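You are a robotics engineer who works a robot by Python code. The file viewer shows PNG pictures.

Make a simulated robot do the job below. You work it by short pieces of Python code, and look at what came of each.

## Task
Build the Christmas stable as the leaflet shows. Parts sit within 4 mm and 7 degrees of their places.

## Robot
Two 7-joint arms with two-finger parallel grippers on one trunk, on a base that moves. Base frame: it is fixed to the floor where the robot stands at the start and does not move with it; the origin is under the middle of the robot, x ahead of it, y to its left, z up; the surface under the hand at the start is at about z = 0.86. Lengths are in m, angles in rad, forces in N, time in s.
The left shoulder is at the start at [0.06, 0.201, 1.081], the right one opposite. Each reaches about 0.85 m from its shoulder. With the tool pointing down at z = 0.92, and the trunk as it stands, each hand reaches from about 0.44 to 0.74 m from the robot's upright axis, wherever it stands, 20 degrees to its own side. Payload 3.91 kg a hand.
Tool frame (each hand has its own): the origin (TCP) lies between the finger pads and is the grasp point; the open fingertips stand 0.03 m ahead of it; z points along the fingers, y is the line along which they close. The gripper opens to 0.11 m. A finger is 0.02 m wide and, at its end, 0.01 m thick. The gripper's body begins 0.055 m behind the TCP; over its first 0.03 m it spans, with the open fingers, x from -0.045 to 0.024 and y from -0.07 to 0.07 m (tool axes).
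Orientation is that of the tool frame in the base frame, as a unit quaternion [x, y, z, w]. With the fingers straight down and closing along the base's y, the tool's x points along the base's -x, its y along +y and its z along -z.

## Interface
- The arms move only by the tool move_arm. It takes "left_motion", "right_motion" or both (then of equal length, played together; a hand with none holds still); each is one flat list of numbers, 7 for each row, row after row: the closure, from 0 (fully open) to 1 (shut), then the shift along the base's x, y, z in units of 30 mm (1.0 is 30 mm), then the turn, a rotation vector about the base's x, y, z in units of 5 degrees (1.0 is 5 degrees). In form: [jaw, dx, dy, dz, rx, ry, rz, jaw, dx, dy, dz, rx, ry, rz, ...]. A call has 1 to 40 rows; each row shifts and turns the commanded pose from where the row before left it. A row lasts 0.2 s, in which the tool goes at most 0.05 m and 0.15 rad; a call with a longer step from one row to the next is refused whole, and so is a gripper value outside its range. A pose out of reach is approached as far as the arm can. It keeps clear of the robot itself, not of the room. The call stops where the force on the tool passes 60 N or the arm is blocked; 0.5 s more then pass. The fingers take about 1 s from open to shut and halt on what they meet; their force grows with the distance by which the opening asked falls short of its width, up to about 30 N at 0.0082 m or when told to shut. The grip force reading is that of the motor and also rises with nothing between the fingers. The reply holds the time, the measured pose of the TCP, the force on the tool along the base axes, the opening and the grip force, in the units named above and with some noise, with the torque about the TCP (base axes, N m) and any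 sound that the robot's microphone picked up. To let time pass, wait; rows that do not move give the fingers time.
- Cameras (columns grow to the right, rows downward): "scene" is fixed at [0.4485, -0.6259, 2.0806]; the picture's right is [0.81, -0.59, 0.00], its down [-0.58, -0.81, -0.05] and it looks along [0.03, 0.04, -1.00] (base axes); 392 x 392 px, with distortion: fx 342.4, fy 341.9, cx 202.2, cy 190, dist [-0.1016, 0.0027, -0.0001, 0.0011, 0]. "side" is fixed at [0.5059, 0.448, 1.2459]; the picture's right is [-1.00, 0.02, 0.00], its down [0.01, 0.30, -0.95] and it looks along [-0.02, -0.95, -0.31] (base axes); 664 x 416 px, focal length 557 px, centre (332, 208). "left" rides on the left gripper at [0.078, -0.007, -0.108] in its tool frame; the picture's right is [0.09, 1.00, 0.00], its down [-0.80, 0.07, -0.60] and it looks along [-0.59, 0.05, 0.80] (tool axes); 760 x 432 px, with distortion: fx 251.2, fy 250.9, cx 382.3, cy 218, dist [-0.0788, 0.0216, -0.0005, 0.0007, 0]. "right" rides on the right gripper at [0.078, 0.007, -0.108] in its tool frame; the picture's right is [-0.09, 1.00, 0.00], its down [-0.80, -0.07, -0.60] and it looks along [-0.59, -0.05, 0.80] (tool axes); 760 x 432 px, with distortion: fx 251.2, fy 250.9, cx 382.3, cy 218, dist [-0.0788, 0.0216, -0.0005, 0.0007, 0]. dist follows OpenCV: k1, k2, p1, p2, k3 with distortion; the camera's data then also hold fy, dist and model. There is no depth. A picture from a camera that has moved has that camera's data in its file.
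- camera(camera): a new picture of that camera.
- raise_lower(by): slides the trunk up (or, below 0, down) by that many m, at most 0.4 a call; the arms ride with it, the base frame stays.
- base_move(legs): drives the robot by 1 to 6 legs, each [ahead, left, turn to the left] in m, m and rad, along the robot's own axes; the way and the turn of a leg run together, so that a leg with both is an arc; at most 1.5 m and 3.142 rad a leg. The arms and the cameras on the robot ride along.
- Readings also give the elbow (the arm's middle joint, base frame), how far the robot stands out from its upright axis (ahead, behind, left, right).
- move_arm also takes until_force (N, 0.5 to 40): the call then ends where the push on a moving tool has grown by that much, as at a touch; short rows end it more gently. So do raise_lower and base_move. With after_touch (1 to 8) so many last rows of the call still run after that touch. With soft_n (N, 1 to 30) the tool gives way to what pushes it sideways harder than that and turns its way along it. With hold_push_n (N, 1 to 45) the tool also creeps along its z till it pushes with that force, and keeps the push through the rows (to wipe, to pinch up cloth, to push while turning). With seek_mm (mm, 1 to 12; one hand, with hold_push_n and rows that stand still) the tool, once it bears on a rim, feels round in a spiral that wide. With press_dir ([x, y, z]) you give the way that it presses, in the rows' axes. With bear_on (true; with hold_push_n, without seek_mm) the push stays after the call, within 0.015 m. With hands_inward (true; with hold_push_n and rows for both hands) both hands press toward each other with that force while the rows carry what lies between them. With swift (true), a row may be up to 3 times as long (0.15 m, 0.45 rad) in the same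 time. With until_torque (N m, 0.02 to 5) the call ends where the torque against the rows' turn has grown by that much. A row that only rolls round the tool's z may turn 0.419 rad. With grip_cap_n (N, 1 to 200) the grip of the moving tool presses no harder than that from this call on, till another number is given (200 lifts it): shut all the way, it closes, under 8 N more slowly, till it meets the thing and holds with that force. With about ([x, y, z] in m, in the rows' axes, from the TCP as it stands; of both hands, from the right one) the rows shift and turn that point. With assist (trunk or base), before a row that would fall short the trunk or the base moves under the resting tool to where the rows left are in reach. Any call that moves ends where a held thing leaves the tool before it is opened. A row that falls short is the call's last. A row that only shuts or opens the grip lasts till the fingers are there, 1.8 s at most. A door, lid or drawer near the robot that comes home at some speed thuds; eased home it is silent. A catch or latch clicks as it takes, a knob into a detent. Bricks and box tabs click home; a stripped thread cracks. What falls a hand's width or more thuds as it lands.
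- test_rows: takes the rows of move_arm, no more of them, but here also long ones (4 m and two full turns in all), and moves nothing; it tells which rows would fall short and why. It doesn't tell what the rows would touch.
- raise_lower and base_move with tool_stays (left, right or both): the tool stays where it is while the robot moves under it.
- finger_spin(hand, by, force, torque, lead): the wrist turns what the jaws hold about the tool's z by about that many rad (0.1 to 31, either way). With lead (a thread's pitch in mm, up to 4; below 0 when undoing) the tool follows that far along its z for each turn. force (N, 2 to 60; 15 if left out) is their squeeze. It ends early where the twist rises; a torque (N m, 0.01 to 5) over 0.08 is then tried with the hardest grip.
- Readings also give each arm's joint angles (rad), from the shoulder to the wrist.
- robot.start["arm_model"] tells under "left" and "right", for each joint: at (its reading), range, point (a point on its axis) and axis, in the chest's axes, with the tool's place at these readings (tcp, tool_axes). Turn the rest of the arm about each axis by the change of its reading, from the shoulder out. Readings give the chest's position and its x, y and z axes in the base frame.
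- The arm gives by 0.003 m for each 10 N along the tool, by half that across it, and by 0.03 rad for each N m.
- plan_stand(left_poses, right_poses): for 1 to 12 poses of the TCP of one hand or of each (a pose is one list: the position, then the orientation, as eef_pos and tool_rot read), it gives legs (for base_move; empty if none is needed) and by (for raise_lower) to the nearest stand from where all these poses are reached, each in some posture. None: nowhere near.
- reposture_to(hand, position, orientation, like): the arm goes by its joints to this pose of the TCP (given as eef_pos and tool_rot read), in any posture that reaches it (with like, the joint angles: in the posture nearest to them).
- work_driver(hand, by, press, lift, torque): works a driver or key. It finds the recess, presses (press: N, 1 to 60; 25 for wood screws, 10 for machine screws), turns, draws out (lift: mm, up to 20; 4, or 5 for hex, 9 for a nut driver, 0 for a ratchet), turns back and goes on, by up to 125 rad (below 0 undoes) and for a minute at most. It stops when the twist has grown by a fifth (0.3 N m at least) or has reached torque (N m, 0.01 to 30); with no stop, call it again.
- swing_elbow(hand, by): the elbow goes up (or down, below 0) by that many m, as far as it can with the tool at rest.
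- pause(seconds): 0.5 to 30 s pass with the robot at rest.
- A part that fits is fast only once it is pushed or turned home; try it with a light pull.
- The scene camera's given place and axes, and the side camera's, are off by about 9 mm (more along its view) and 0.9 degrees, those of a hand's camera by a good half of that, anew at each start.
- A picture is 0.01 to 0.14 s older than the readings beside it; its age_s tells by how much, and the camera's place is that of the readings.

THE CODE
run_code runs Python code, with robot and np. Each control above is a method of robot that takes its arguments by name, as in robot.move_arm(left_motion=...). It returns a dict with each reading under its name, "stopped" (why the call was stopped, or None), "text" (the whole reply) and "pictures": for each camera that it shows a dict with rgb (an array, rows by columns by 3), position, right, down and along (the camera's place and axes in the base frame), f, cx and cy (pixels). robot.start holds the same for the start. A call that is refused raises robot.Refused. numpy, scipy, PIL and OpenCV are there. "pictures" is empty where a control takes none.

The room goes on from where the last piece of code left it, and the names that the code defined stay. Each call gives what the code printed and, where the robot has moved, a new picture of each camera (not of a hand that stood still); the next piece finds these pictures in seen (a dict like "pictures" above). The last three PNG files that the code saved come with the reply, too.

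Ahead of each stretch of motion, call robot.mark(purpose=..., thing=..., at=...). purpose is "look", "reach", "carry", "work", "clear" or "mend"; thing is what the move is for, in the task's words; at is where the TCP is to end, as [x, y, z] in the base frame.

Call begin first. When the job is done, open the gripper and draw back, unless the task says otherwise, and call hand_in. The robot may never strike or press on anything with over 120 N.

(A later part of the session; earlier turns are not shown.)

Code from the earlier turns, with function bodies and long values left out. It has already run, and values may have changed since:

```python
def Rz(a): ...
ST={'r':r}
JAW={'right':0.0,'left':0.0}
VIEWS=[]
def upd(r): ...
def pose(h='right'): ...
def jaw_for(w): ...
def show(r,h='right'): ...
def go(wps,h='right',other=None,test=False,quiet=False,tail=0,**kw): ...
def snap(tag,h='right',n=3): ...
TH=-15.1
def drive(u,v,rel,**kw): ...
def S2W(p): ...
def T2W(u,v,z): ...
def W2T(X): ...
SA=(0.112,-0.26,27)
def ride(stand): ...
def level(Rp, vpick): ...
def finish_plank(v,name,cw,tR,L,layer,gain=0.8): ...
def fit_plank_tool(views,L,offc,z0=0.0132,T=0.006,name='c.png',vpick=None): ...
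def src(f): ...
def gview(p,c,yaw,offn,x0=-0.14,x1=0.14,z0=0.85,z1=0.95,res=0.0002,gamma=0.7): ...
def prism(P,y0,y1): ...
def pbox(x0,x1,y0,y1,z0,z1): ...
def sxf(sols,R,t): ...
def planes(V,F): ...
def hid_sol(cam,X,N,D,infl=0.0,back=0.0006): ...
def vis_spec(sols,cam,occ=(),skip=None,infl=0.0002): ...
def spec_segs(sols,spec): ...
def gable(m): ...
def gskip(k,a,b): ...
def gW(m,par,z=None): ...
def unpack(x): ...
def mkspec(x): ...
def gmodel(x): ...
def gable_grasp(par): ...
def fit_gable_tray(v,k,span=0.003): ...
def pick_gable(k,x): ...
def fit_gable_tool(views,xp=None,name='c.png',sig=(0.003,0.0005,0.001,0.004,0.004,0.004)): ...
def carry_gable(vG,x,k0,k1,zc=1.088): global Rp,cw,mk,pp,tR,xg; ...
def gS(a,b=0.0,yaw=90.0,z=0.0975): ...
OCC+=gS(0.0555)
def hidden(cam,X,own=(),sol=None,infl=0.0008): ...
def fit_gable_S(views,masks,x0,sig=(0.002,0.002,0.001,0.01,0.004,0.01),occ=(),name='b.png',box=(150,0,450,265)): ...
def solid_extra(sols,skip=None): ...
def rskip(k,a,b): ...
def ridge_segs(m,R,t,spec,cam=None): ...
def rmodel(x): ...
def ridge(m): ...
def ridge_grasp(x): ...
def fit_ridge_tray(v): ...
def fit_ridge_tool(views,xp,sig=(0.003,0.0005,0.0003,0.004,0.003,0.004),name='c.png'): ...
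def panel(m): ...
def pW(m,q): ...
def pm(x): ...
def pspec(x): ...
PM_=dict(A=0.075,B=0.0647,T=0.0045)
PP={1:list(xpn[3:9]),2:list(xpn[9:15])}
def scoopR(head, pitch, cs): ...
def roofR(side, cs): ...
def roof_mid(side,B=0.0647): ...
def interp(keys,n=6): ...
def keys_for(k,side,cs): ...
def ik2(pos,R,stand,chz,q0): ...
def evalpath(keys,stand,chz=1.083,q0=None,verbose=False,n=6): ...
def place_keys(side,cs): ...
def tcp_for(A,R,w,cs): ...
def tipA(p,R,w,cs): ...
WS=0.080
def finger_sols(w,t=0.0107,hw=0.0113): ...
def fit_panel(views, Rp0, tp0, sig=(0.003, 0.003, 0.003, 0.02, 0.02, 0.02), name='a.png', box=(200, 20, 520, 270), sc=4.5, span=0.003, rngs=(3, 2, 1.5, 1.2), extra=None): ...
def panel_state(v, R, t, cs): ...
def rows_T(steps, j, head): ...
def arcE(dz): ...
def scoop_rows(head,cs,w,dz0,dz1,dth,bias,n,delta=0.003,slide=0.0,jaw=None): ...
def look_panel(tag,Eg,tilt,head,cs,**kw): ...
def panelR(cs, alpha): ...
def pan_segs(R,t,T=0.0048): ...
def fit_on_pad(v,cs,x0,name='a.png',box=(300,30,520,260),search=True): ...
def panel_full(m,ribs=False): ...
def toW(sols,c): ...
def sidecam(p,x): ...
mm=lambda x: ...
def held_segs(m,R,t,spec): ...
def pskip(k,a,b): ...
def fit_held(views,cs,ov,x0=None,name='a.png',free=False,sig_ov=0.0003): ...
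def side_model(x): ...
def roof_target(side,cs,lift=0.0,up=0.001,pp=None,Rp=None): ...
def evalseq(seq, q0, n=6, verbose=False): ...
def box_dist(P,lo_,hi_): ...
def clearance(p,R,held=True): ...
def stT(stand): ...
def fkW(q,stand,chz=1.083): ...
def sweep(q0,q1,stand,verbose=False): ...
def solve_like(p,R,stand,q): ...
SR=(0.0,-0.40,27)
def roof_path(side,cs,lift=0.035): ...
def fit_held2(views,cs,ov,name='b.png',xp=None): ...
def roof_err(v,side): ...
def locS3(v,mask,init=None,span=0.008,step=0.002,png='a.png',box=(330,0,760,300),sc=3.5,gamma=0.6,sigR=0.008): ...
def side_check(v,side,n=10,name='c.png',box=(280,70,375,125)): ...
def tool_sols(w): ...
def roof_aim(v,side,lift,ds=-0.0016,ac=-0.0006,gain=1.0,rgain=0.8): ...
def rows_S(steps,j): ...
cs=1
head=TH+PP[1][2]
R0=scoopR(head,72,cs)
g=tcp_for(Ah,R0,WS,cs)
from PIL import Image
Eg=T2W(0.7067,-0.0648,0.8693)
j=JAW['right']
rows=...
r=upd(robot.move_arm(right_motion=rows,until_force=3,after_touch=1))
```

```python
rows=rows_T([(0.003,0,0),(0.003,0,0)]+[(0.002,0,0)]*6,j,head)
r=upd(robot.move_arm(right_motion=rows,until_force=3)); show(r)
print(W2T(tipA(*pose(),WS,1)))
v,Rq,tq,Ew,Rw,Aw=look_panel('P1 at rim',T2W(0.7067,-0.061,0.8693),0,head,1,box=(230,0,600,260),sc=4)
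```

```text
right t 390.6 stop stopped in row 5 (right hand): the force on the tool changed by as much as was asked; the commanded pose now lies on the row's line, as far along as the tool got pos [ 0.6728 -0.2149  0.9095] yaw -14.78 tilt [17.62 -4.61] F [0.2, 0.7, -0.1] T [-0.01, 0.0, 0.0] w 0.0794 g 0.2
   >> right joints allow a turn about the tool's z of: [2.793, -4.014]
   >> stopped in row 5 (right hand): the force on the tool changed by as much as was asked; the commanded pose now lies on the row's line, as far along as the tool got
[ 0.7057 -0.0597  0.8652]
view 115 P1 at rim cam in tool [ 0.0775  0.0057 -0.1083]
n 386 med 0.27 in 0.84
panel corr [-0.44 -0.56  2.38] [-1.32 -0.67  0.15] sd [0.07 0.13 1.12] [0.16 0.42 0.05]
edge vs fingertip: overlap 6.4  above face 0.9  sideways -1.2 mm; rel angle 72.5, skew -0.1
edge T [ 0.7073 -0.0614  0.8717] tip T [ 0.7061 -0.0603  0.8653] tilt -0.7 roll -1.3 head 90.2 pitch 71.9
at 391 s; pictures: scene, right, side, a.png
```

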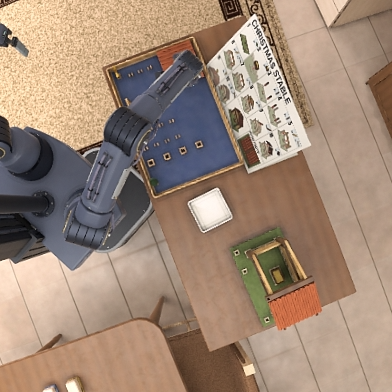

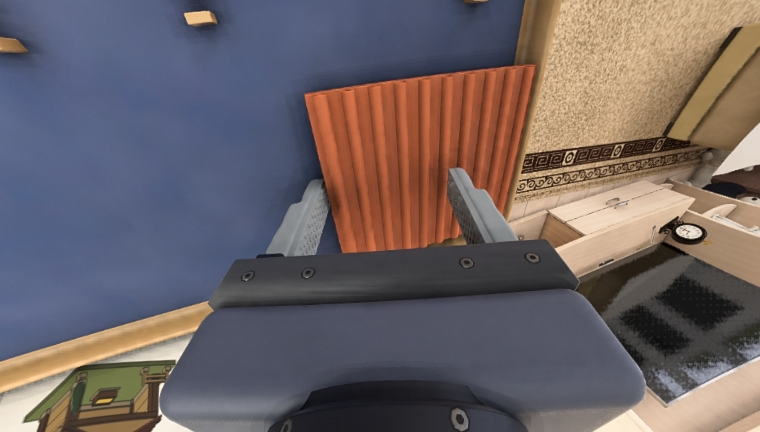

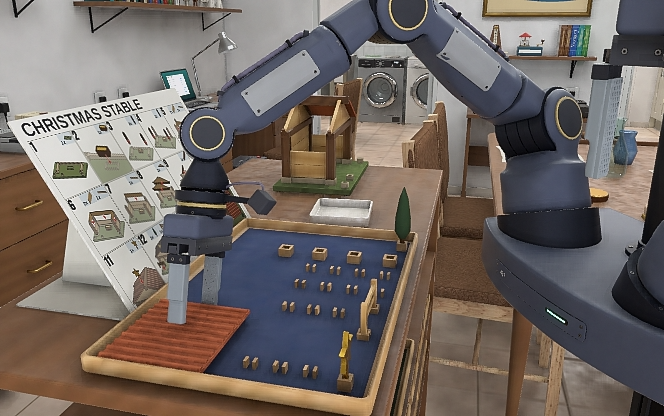

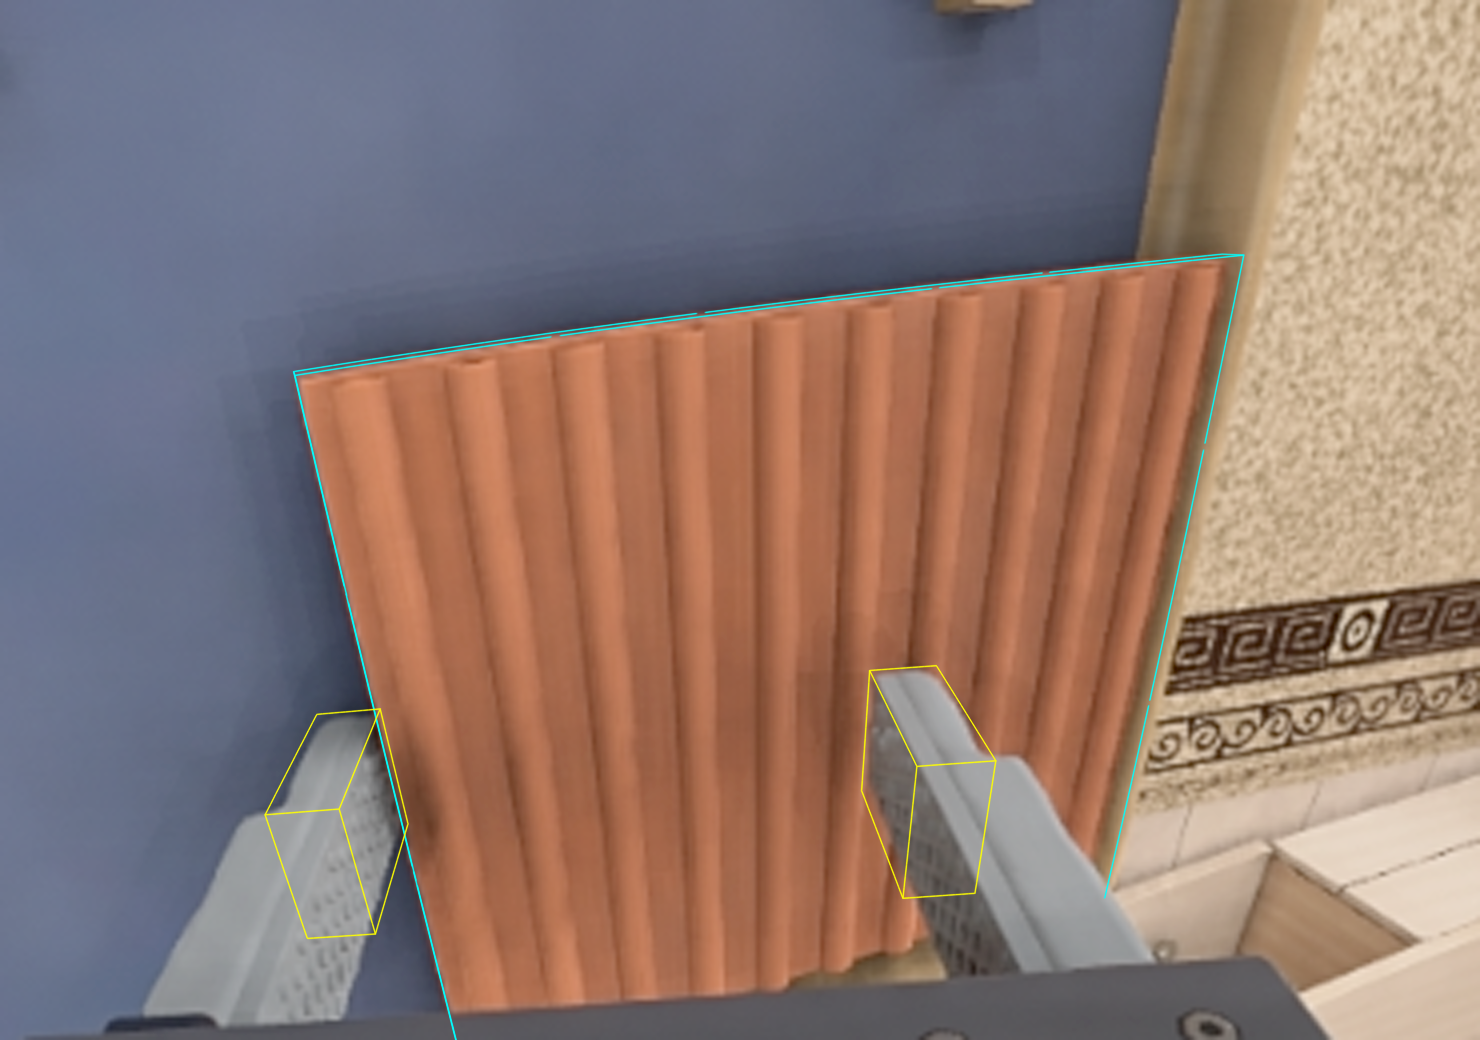

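```python
rows,pe=scoop_rows(head,cs,WS,0,0.022,32,0.0008,12)
print(robot.test_rows(right_motion=rows)['text'])
robot.mark(purpose='reach',thing='left roof panel',at=[float(x) for x in pe])
r=upd(robot.move_arm(right_motion=rows,until_force=9)); show(r)
print(W2T(tipA(*pose(),WS,1)))
v,Rq,tq,Ew,Rw,Aw=look_panel('P1 scoop1',T2W(0.7067,-0.061,0.8693+0.022),9,head,1,box=(230,0,600,260),sc=4)
```

```text
end pitch 39.8 end tcp [ 0.6666 -0.238   0.9403]
every row is in reach
right t 393.4 stop None pos [ 0.6665 -0.2393  0.9412] yaw -15.27 tilt [ 48.25 -13.27] F [-0.2, -0.2, 0.0] T [-0.03, 0.04, 0.02] w 0.0795 g 0.4
   >> right joints allow a turn about the tool's z of: [3.491, -4.014]
[ 0.7059 -0.0574  0.889 ]
view 116 P1 scoop1 cam in tool [ 0.0771  0.0065 -0.1089]
n 236 med 0.15 in 0.86
panel corr [ 3.98 -1.64 -2.83] [-0.63  1.46 -0.41] sd [1.42 0.3  1.54] [0.14 0.68 0.12]
edge vs fingertip: overlap -1.2  above face -0.8  sideways -1.9 mm; rel angle 29.5, skew -0.1
edge T [ 0.7083 -0.0575  0.8879] tip T [ 0.7065 -0.0579  0.8893] tilt 10.5 roll -0.7 head 89.6 pitch 40.0
at 393 s; pictures: scene, right, side, a.png
```

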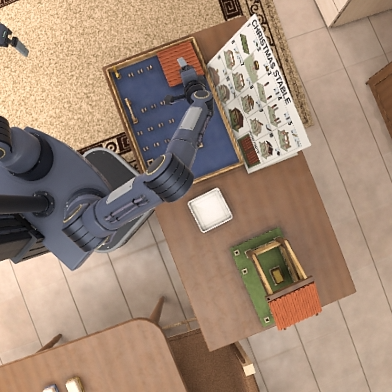

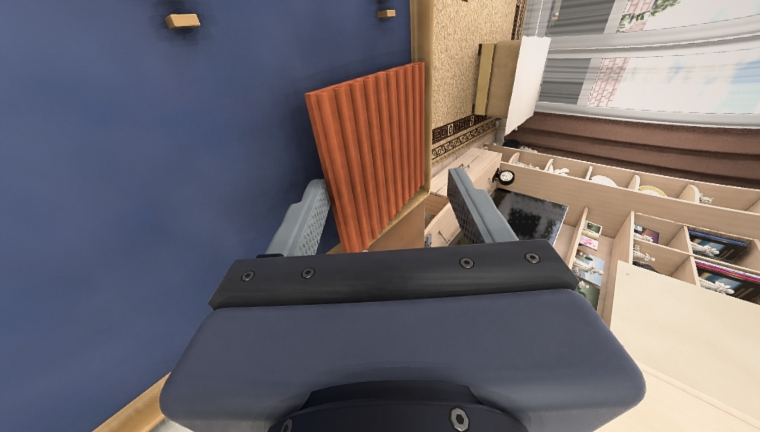

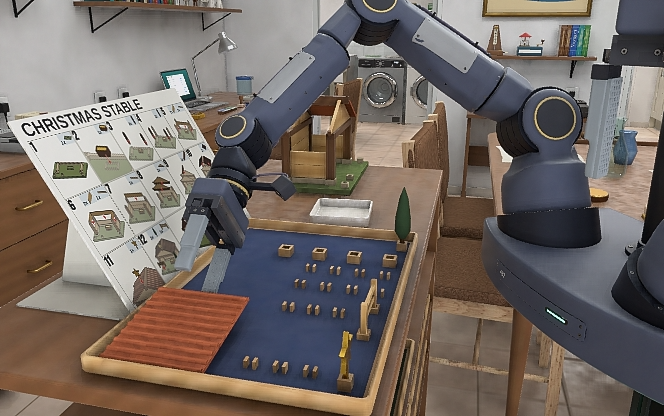

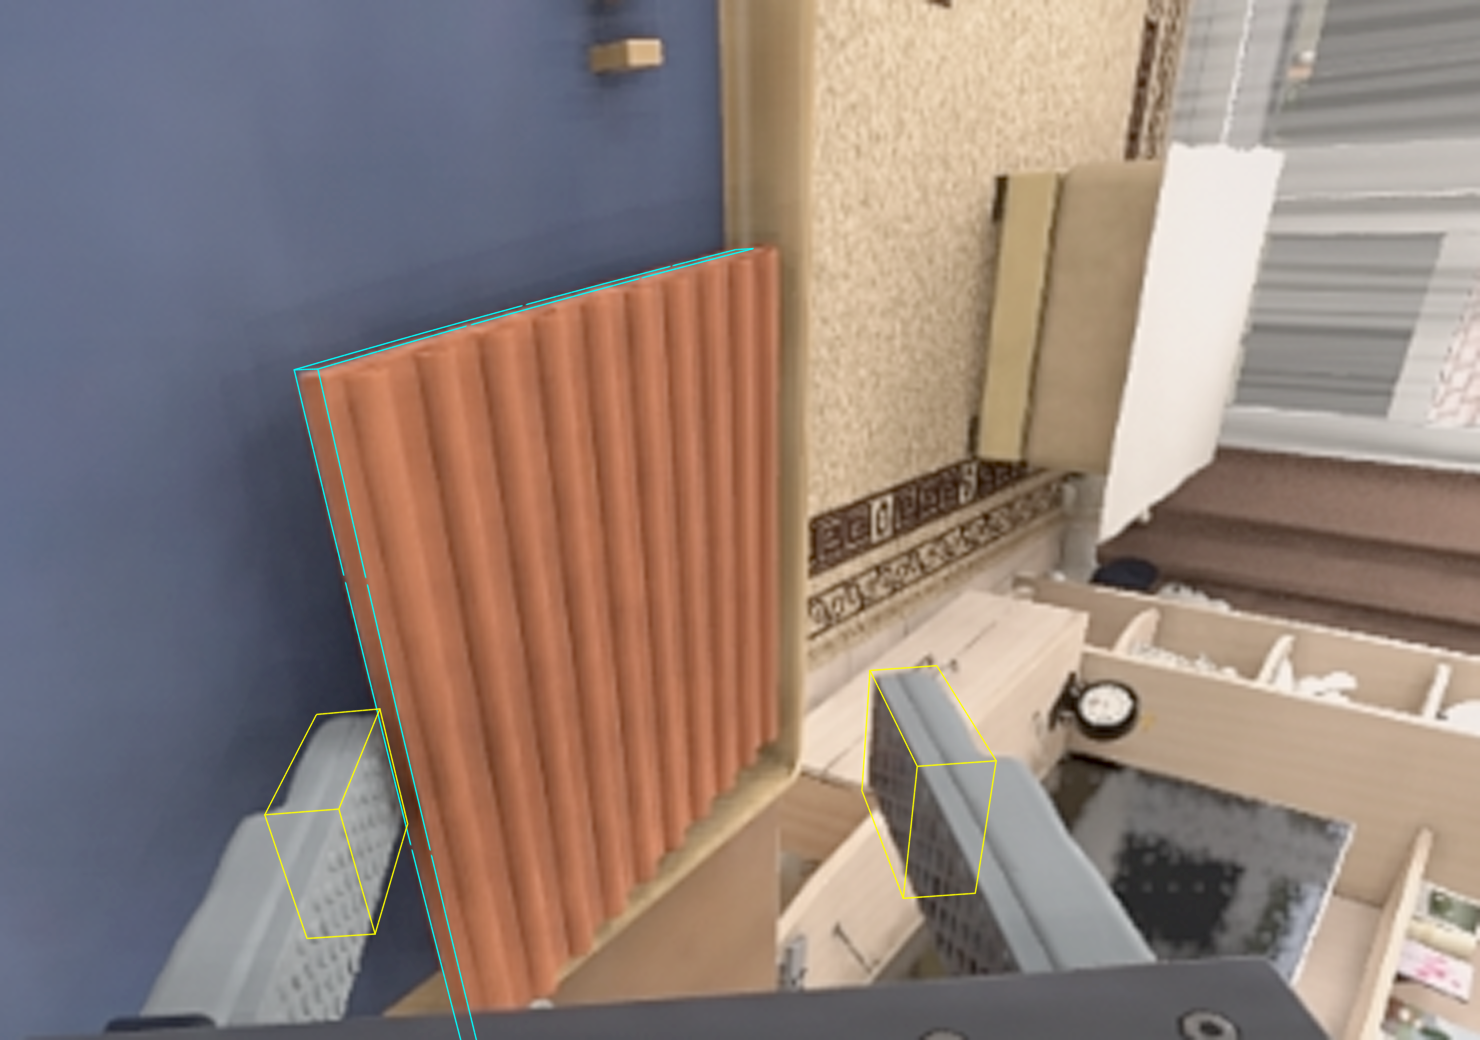

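```python
for i in range(104,117): 
    q=VIEWS[i]; print(i,q['tag'],np.round(W2T(q['tcp']),4),round(q['w'],4),'pitch %.1f'%np.degrees(-np.arcsin(q['R'][2,2])), np.round(W2T(tipA(q['tcp'],q['R'],q['w'],-1 if i<114 else 1)),4))
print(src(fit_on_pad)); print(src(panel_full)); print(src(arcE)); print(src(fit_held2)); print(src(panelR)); print(PP)
```

```text
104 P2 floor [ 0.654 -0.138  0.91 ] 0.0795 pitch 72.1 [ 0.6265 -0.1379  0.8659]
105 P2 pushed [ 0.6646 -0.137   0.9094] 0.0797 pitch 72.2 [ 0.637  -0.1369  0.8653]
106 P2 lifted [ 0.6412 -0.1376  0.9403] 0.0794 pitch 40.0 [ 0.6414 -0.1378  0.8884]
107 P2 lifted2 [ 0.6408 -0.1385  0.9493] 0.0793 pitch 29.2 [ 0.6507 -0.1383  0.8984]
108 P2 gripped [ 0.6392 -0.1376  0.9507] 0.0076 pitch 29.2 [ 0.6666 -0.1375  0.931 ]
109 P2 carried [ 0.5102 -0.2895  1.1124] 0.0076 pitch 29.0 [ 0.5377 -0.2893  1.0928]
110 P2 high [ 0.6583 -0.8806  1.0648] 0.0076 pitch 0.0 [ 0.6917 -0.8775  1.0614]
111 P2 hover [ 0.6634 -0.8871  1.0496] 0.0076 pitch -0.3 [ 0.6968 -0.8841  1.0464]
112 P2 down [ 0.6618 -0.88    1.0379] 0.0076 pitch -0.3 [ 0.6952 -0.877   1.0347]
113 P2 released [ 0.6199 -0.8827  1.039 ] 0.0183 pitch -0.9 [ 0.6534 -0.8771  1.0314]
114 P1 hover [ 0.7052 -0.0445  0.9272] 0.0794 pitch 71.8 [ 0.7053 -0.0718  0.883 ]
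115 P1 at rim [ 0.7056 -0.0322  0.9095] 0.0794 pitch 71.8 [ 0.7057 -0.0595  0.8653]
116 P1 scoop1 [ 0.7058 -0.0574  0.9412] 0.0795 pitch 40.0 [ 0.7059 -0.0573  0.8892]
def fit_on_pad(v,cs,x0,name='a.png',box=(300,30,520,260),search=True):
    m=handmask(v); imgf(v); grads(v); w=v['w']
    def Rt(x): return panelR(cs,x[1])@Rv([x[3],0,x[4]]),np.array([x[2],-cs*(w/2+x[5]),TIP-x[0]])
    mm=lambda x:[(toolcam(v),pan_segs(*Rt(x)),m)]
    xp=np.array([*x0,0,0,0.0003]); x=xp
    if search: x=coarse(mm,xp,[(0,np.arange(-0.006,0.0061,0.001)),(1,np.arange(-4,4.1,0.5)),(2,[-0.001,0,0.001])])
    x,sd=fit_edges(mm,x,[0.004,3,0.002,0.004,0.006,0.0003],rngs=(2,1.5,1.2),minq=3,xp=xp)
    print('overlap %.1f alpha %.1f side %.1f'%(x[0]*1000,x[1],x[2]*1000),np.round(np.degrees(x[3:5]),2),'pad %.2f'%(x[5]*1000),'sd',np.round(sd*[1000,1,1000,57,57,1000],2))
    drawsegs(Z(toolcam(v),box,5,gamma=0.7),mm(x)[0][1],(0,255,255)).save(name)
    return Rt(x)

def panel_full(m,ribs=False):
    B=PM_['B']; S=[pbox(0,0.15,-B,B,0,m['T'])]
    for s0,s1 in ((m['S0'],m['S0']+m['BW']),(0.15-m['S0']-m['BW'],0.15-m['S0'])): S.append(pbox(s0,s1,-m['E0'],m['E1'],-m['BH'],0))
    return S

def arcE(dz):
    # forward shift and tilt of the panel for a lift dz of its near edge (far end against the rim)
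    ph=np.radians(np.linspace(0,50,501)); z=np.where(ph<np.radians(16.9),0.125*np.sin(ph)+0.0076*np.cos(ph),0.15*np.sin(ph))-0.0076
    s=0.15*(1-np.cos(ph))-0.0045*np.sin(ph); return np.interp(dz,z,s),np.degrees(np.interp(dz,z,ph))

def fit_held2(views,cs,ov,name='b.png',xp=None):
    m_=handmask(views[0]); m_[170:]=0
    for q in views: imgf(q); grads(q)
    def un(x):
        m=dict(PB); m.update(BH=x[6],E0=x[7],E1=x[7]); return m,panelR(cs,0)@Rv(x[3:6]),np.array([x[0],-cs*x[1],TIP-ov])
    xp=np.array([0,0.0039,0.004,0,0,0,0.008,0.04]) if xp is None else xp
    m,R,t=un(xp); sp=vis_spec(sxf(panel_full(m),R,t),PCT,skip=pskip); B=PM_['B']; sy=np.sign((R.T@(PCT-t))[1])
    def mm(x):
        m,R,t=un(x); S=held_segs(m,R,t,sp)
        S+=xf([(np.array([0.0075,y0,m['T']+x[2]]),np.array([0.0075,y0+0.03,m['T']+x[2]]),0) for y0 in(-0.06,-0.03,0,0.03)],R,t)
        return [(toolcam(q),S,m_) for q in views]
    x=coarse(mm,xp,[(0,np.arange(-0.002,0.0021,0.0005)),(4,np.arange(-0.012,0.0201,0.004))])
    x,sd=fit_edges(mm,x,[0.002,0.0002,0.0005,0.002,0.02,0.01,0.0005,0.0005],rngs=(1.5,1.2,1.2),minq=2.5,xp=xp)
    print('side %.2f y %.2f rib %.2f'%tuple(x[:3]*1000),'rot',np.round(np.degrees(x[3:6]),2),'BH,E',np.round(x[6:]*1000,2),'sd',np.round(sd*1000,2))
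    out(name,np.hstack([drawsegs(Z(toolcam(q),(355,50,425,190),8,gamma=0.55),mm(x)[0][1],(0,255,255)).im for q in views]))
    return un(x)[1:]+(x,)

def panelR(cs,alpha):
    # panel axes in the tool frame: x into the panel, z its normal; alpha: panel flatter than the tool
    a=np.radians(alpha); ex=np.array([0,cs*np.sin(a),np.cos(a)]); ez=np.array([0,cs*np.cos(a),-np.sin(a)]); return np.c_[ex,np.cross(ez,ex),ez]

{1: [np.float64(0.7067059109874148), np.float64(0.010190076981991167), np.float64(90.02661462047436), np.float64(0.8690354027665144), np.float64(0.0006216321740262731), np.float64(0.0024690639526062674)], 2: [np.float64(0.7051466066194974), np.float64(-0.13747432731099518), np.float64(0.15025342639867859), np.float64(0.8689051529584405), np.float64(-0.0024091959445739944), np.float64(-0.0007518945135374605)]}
at 393 s; pictures: none, as the robot has not moved
```

```python
rows,pe=scoop_rows(head,cs,WS,0.022,0.036,11,0.0005,10,delta=0.001,slide=0.007)
robot.mark(purpose='reach',thing='left roof panel',at=[float(x) for x in pe])
r=upd(robot.move_arm(right_motion=rows,until_force=9)); show(r)
print(W2T(tipA(*pose(),WS,1)),W2T(pose()[0]))
v=snap('P1 scoop2')
Rq,tq=fit_on_pad(v,1,(0.009,14),box=(250,30,470,260))
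```

```text
end pitch 29.0 end tcp [ 0.6666 -0.2389  0.951 ]
right t 395.7 stop None pos [ 0.6666 -0.2375  0.9508] yaw -15.27 tilt [ 58.8  -16.37] F [0.7, -0.6, -0.1] T [0.02, 0.01, -0.02] w 0.0795 g 0.2
   >> right joints allow a turn about the tool's z of: [3.665, -3.84]
[ 0.7058 -0.0457  0.8996] [ 0.7055 -0.0556  0.9508]
view 117 P1 scoop2 cam in tool [ 0.0778  0.0062 -0.1094]
Traceback (most recent call last):
  File "code123", line 16, in fit_on_pad
    if search: x=coarse(mm,xp,[(0,np.arange(-0.006,0.0061,0.001)),(1,np.arange(-4,4.1,0.5)),(2,[-0.001,0,0.001])])
                 ~~~~~~^^^^^^^^^^^^^^^^^^^^^^^^^^^^^^^^^^^^^^^^^^^^^^^^^^^^^^^^^^^^^^^^^^^^^^^^^^^^^^^^^^^^^^^^^^^
  File "code44", line 26, in coarse
    x0=np.array(x0,float); kts=[samples(*m) for m in model(x0)]; best=(-1,None)
                                                     ~~~~~^^^^
  File "code123", line 14, in <lambda>
    mm=lambda x:[(toolcam(v),pan_segs(*Rt(x)),m)]
                                       ~~^^^
  File "code123", line 13, in Rt
    def Rt(x): return panelR(cs,x[1])@Rv([x[3],0,x[4]]),np.array([x[2],-cs*(w/2+x[5]),TIP-x[0]])
                                                                                ~^^^
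IndexError: index 5 is out of bounds for axis 0 with size 5
at 396 s; pictures: scene, right, side
```

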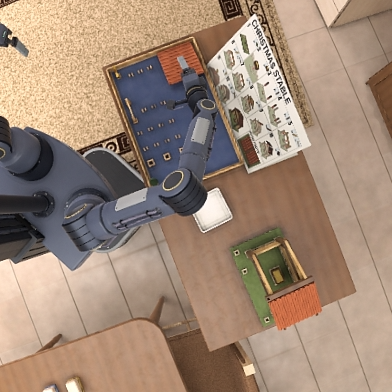

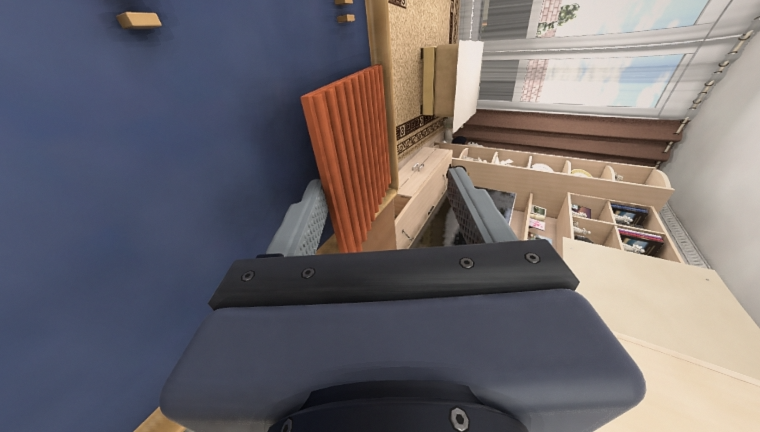

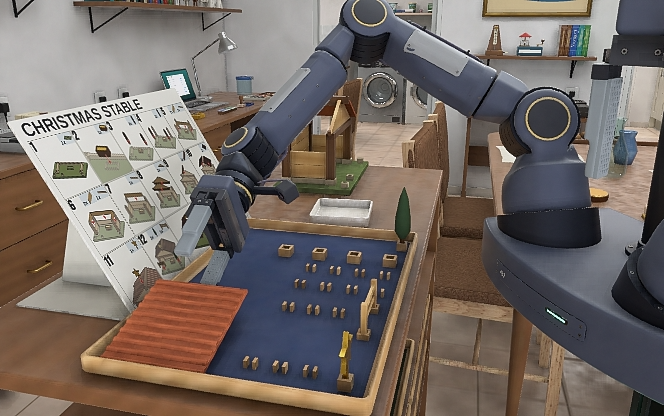

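```python
Rq,tq=fit_on_pad(VIEWS[107],-1,(0.009,14,0.0),name='b.png')
Rq,tq=fit_on_pad(v,1,(0.009,14,-0.0015),box=(250,30,470,260))
```

```text
n 178 med 0.15 in 0.90
overlap 9.9 alpha 14.4 side -0.4 [-0.09 -0.55] pad 0.18 sd [1.09 0.13 0.15 0.08 0.08 0.26]
n 177 med 0.18 in 0.99
overlap 7.8 alpha 11.7 side -2.6 [-0.17 -0.03] pad 0.73 sd [0.91 0.11 0.14 0.08 0.08 0.27]
at 396 s; pictures: b.png, a.png
```

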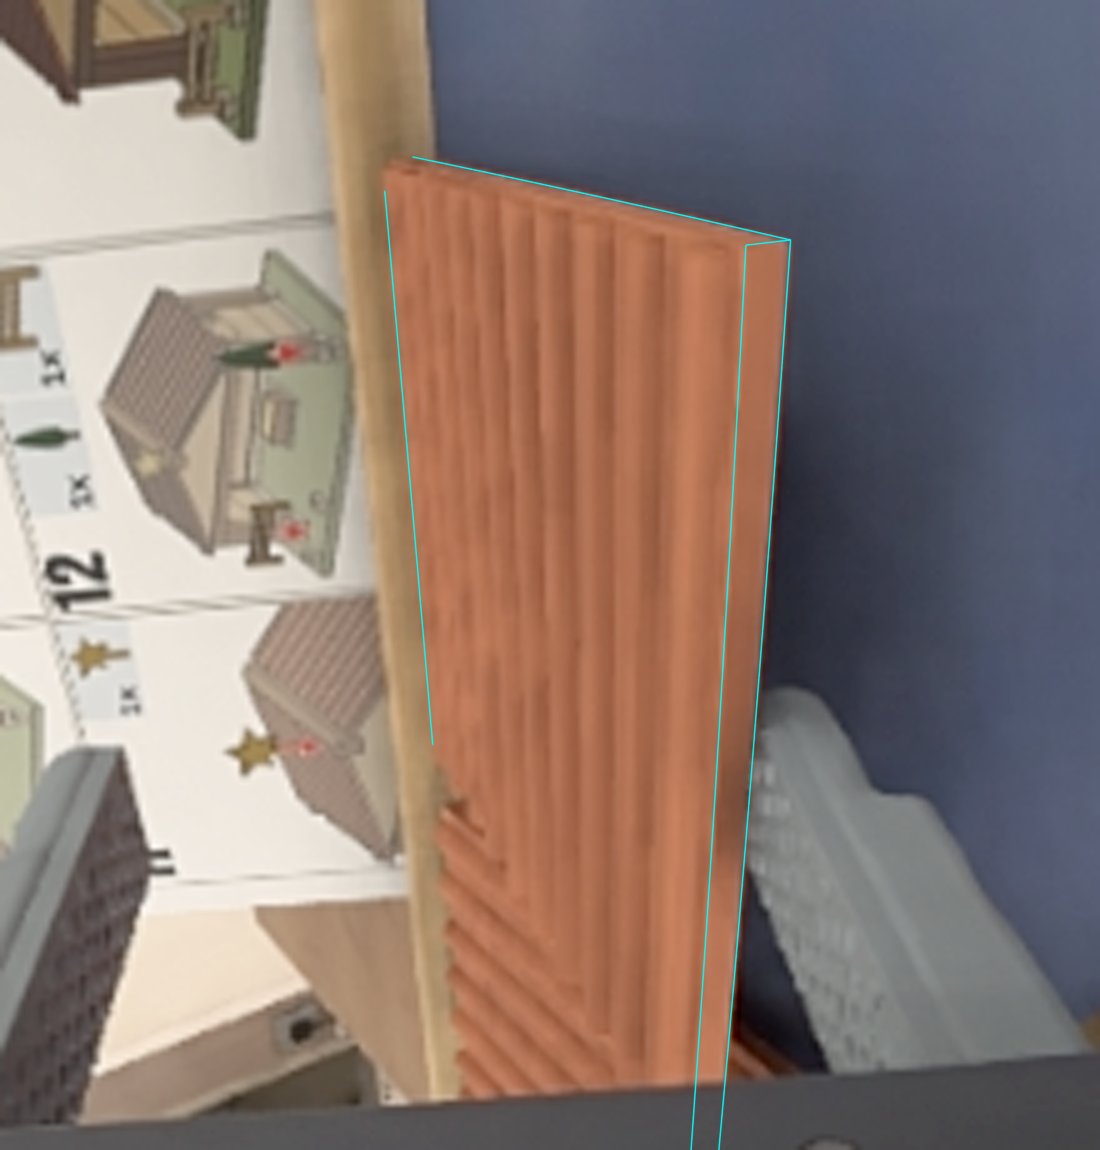

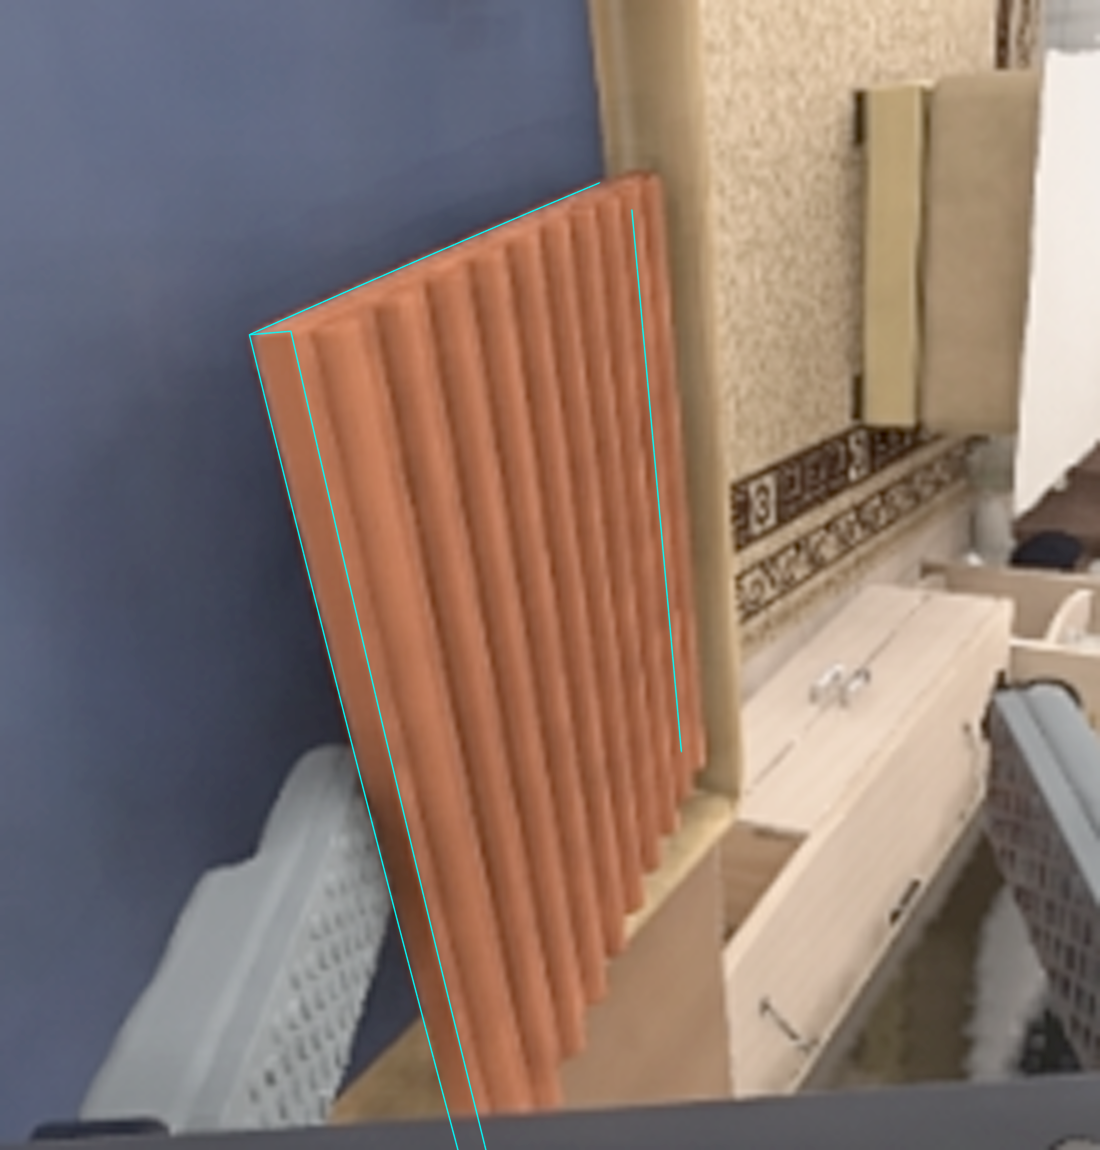

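```python
for al in (13.5,14.2):
  for ov in (0.008,0.011):
    Rq,tq=fit_on_pad(v,1,(ov,al,-0.002),box=(250,30,470,260),search=False)
```

```text
n 181 med 0.12 in 0.99
overlap 8.0 alpha 14.1 side -2.4 [0.08 0.56] pad 0.62 sd [0.89 0.11 0.14 0.08 0.08 0.27]
n 180 med 0.12 in 0.99
overlap 8.1 alpha 14.1 side -2.4 [0.08 0.56] pad 0.57 sd [0.89 0.11 0.14 0.08 0.08 0.27]
n 181 med 0.12 in 0.99
overlap 8.0 alpha 14.1 side -2.4 [0.08 0.56] pad 0.62 sd [0.89 0.11 0.14 0.08 0.08 0.27]
n 180 med 0.12 in 0.99
overlap 8.1 alpha 14.1 side -2.4 [0.08 0.56] pad 0.57 sd [0.89 0.11 0.14 0.08 0.08 0.27]
at 396 s; pictures: a.png
```

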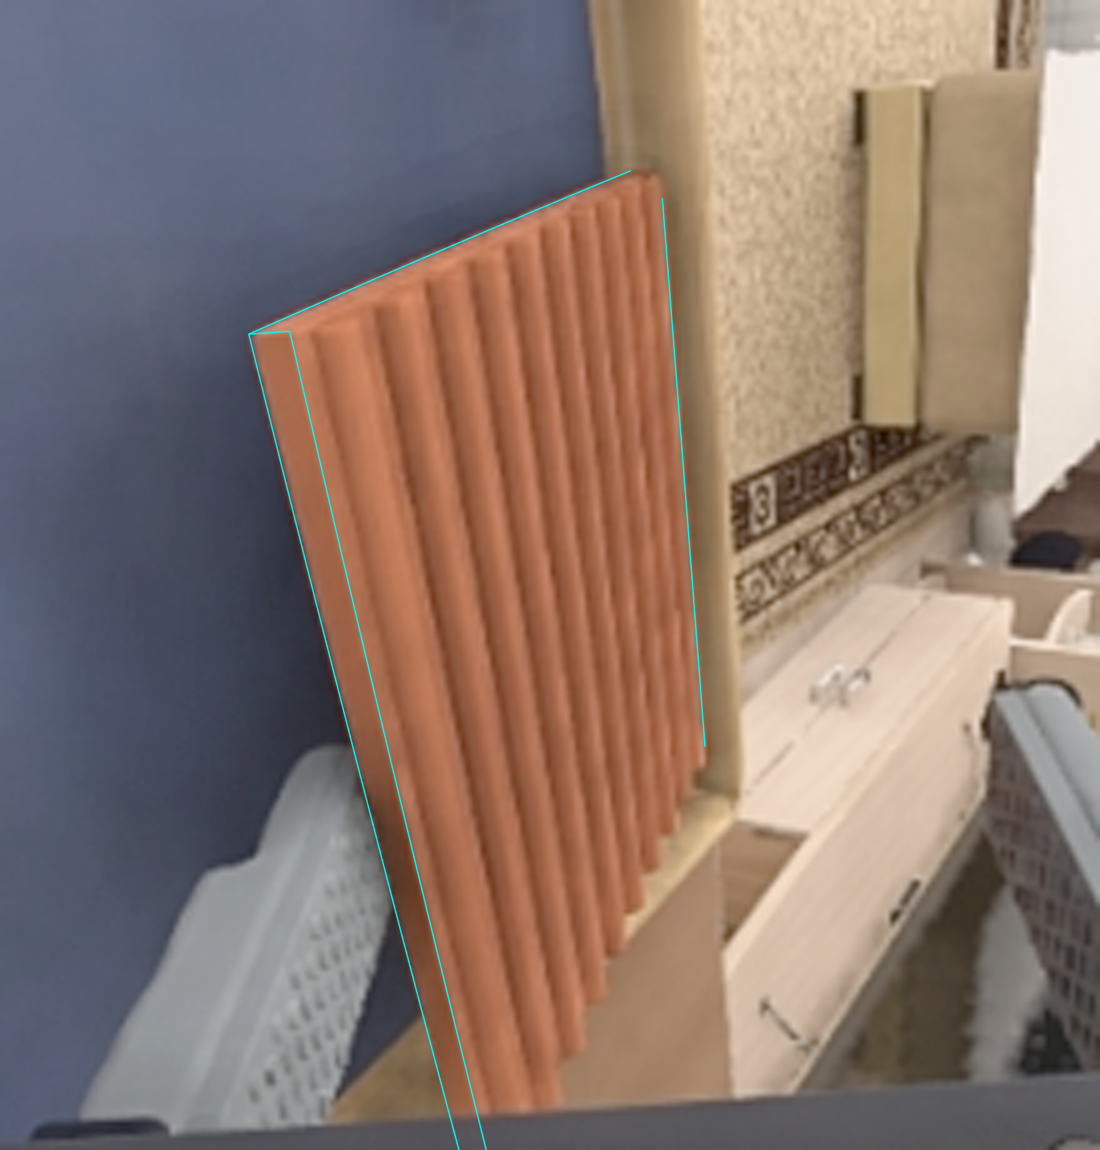

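```python
p,R=pose(); d=-R[:,2]*0.0030/6
js=list(np.linspace(JAW['right'],jaw_for(0.004),7)[1:])+[1.0]*3
rows=[]
for i,jj in enumerate(js):
    dd=d if 1<=i<=6 else np.zeros(3)
    rows+=[float(jj),*[float(x) for x in dd/0.03],0,0,0]
r=upd(robot.move_arm(right_motion=rows)); JAW['right']=1.0; show(r)
print(W2T(pose()[0]))
v=snap('P1 gripped'); 
Rp,pp,xh=fit_held2([v],1,0.0135)
print(Rp,pp)
```

```text
right t 403.9 stop None pos [ 0.6669 -0.2409  0.9501] yaw -15.30 tilt [ 58.84 -16.03] F [0.53, 0.21, 0.08] T [-0.07, -0.02, 0.02] w 0.0075 g 11.8
   >> right joints allow a turn about the tool's z of: [3.665, -3.84]
[ 0.7066 -0.0589  0.9501]
view 118 P1 gripped cam in tool [ 0.0772  0.0078 -0.1086]
n 119 med 0.10 in 0.93
side 0.10 y 4.05 rib 4.16 rot [ 0.   -0.5  -0.04] BH,E [ 8.67 39.54] sd [0.21 0.08 0.07 1.51 1.79 5.27 0.14 0.24]
[[-0.0007  1.     -0.    ]
 [ 0.0087  0.      1.    ]
 [ 1.      0.0007 -0.0087]] [ 0.0001 -0.0041  0.02  ]
at 404 s; pictures: scene, right, side, b.png
```

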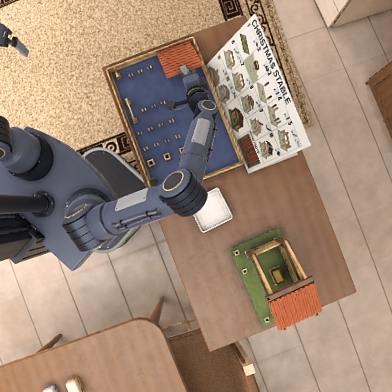

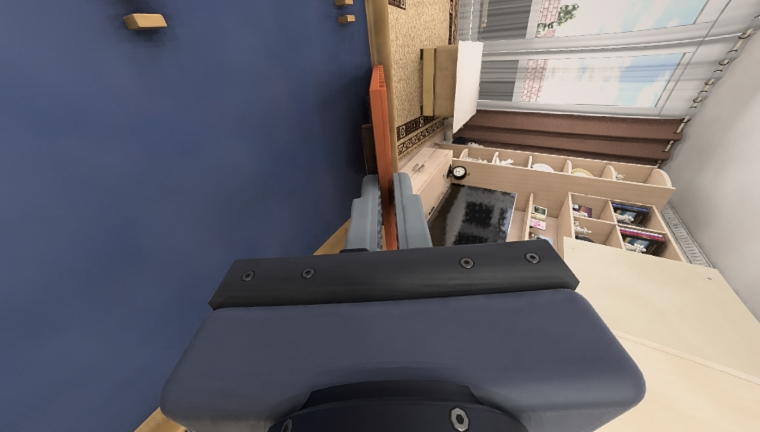

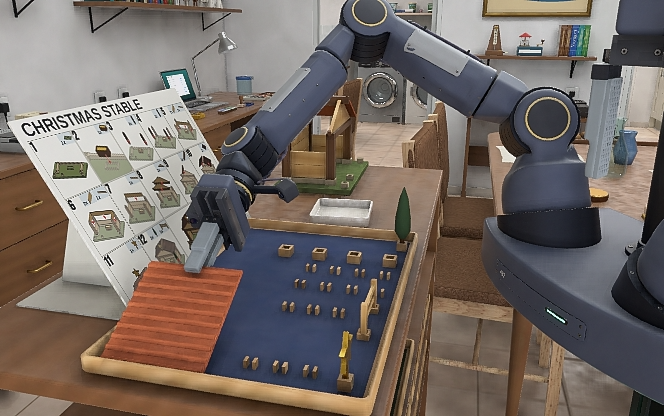

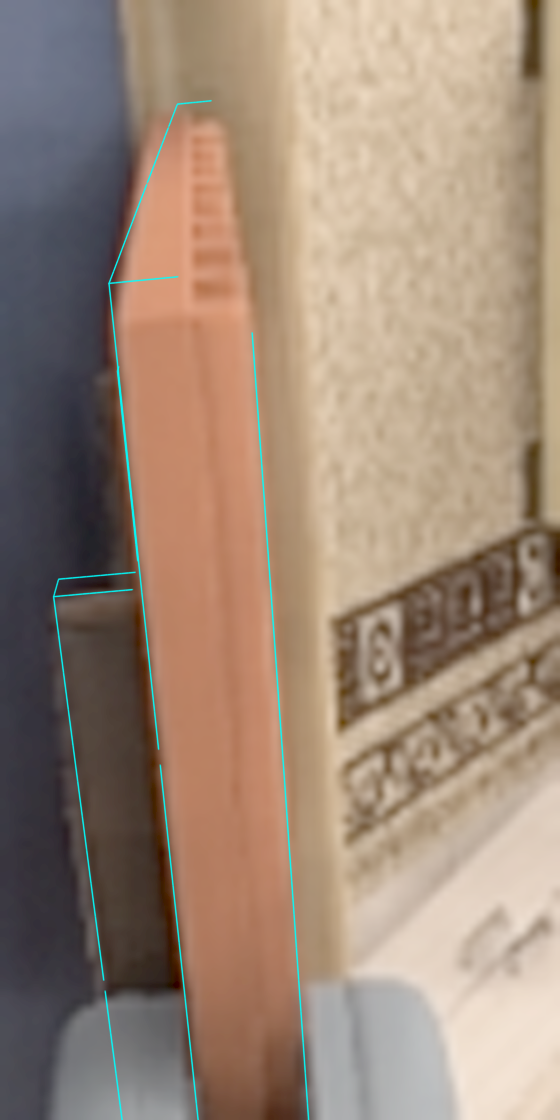

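```python
Rp,pp,xh=fit_held2([v],1,0.0135,xp=np.array([-0.0022,0.0039,0.004,0,0,0,0.008,0.04]))
print(Rp,pp)
r_=robot.camera(camera='side'); print({k:r_[k] for k in r_ if 'right_grip' in k})
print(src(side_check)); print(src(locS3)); print(OCC if len(str(OCC))<1500 else len(OCC)); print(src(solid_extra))
```

```text
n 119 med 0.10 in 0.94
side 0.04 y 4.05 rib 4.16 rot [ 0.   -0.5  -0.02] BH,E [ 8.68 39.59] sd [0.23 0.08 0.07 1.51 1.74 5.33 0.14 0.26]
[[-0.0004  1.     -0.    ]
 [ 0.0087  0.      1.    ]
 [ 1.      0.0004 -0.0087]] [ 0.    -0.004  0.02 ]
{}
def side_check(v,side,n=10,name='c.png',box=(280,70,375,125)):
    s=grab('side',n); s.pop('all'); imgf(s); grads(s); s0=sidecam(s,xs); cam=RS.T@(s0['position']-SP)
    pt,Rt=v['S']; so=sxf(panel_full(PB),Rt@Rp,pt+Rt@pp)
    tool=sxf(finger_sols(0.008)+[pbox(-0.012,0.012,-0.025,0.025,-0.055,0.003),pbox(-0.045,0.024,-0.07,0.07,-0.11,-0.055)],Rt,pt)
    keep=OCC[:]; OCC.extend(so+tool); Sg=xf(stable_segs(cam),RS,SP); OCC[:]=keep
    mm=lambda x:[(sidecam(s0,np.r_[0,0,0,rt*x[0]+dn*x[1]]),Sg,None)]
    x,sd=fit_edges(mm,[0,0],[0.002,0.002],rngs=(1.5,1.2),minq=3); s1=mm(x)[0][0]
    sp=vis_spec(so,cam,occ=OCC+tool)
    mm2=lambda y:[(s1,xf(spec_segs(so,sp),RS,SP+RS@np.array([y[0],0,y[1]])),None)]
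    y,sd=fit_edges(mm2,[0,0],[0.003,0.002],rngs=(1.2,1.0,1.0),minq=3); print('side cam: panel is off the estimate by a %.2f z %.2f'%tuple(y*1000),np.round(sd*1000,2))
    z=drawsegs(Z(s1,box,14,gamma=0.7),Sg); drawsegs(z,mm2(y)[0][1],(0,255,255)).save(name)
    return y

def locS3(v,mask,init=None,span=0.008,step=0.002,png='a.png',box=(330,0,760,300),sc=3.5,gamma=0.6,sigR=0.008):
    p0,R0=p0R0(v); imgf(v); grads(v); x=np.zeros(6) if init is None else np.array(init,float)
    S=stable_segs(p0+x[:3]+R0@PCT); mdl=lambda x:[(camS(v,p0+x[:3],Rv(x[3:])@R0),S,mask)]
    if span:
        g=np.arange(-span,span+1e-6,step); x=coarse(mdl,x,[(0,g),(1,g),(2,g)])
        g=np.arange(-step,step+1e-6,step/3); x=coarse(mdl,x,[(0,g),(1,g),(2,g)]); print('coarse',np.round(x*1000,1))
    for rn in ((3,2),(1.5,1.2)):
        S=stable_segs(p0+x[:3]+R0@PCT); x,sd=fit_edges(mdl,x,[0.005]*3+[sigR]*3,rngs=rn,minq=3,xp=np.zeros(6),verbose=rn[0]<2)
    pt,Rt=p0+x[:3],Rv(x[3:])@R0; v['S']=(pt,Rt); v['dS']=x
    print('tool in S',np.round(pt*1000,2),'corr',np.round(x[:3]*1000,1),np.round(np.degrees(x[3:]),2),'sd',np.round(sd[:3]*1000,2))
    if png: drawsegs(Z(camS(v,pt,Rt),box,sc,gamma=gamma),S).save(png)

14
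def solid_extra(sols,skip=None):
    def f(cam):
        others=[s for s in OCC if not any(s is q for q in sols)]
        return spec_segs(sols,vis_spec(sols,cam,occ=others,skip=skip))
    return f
at 404 s; pictures: b.png
```

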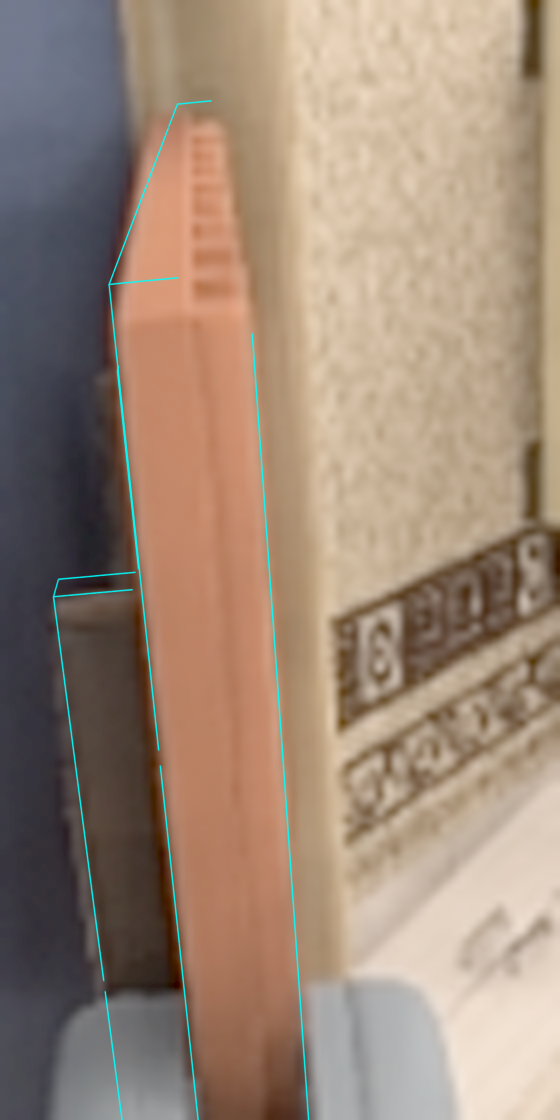

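```python
p,R=pose(); side=1
hd=Rz(head)[:,0]
lift=[(p-hd*0.006+[0,0,0.025],R,None),(p-hd*0.03+Rz(TH)@np.array([-0.01,0,0])+[0,0,0.16],R,None)]
t=go(lift,test=True)
rp=roof_path(side,cs)
q0=ST['r']['right_joint angles']
e,m,d,Q=evalseq([(SA,[(w[0],w[1]) for w in lift]),(SR,[(w[0],w[1]) for w in rp])],q0,n=8,verbose=True); print(e,np.round(m,2),d); print(np.round(Q[3::4],2))
st=(lift[-1][0]+ride(SR),R)
C=np.array([clearance(pi,Ri,True) for pi,Ri in interp([st]+[(w[0],w[1]) for w in rp],6)])
print(np.round(C,3))
```

```text
7 rows: every row is in reach
start [ 0.6991 -0.0439  0.9462]
start [ 0.5846 -0.2289  1.1101]
9.76630789235869e-05 [1.49 1.11 2.2  0.63 1.49 0.87 1.36] 0.38845967427133576
[[ 0.31  0.91  0.34  1.47  0.82  0.56 -0.42]
 [ 0.3   0.87  0.3   1.48  0.83  0.61 -0.41]
 [ 0.25  0.74  0.25  1.5   0.83  0.68 -0.31]
 [ 0.18  0.6   0.19  1.48  0.78  0.78 -0.15]
 [ 0.24  0.36  0.14  1.73  0.94  0.52 -0.12]
 [ 0.3   0.13  0.1   1.95  1.23 -0.07 -0.02]
 [ 0.39  0.06  0.02  1.98  0.92 -0.29  0.33]
 [ 0.59 -0.   -0.11  2.02 -0.45 -0.36  1.42]
 [ 0.69  0.07 -0.24  1.98 -0.77 -0.65  1.58]
 [ 0.72  0.18 -0.29  1.96 -0.76 -0.88  1.48]
 [ 0.75  0.28 -0.31  1.95 -0.74 -1.03  1.41]
 [ 0.76  0.35 -0.33  1.96 -0.71 -1.1   1.38]]
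[[0.198 0.406 0.122 0.147]
 [0.157 0.349 0.115 0.148]
 [0.122 0.306 0.115 0.148]
 [0.095 0.276 0.125 0.149]
 [0.078 0.247 0.143 0.151]
 [0.077 0.2   0.165 0.152]
 [0.071 0.102 0.192 0.154]
 [0.081 0.08  0.217 0.165]
 [0.102 0.069 0.229 0.177]
 [0.128 0.069 0.241 0.189]
 [0.157 0.072 0.257 0.202]
 [0.187 0.075 0.277 0.214]
 [0.217 0.078 0.3   0.218]
 [0.219 0.078 0.298 0.21 ]
 [0.22  0.078 0.298 0.202]
 [0.222 0.078 0.298 0.194]
 [0.223 0.078 0.299 0.186]
 [0.225 0.078 0.3   0.178]
 [0.227 0.073 0.303 0.171]
 [0.225 0.07  0.3   0.162]
 [0.224 0.062 0.298 0.153]
 [0.222 0.054 0.296 0.143]
 [0.221 0.046 0.294 0.134]
 [0.22  0.038 0.292 0.125]
 [0.218 0.03  0.291 0.116]]
at 404 s; pictures: scene, side
```

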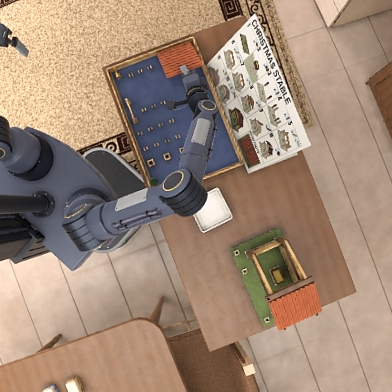

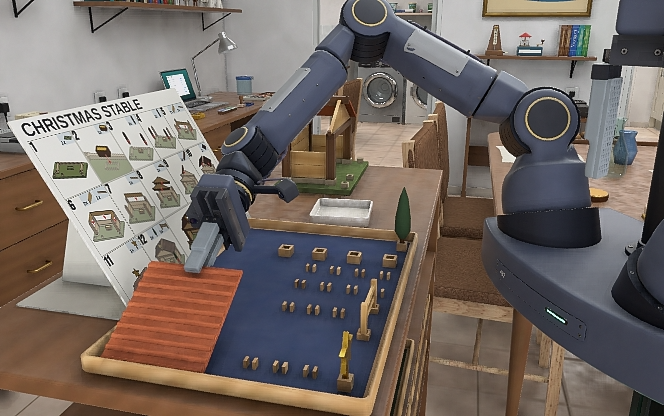

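```python
Wh,Rh,_,_=roof_target(side,cs,0.0)
robot.mark(purpose='carry',thing='left roof panel',at=[float(x) for x in Wh])
r=go(lift,step=0.025,blend=0.015)
v=snap('P1 lifted')
Image.fromarray(v['rgb'][30:230,330:450]).resize((720,1200),Image.LANCZOS).save('a.png')
```

```text
right t 406.2 stop None pos [ 0.6499 -0.2694  1.1119] yaw -15.13 tilt [ 58.99 -15.84] F [-0.3, 0.6, -1.0] T [-0.07, 0.02, 0.03] w 0.0075 g 11.7
   >> right joints allow a turn about the tool's z of: [3.316, -4.014]
view 119 P1 lifted cam in tool [ 0.0784  0.0076 -0.1081]
at 406 s; pictures: scene, right, side, a.png
```

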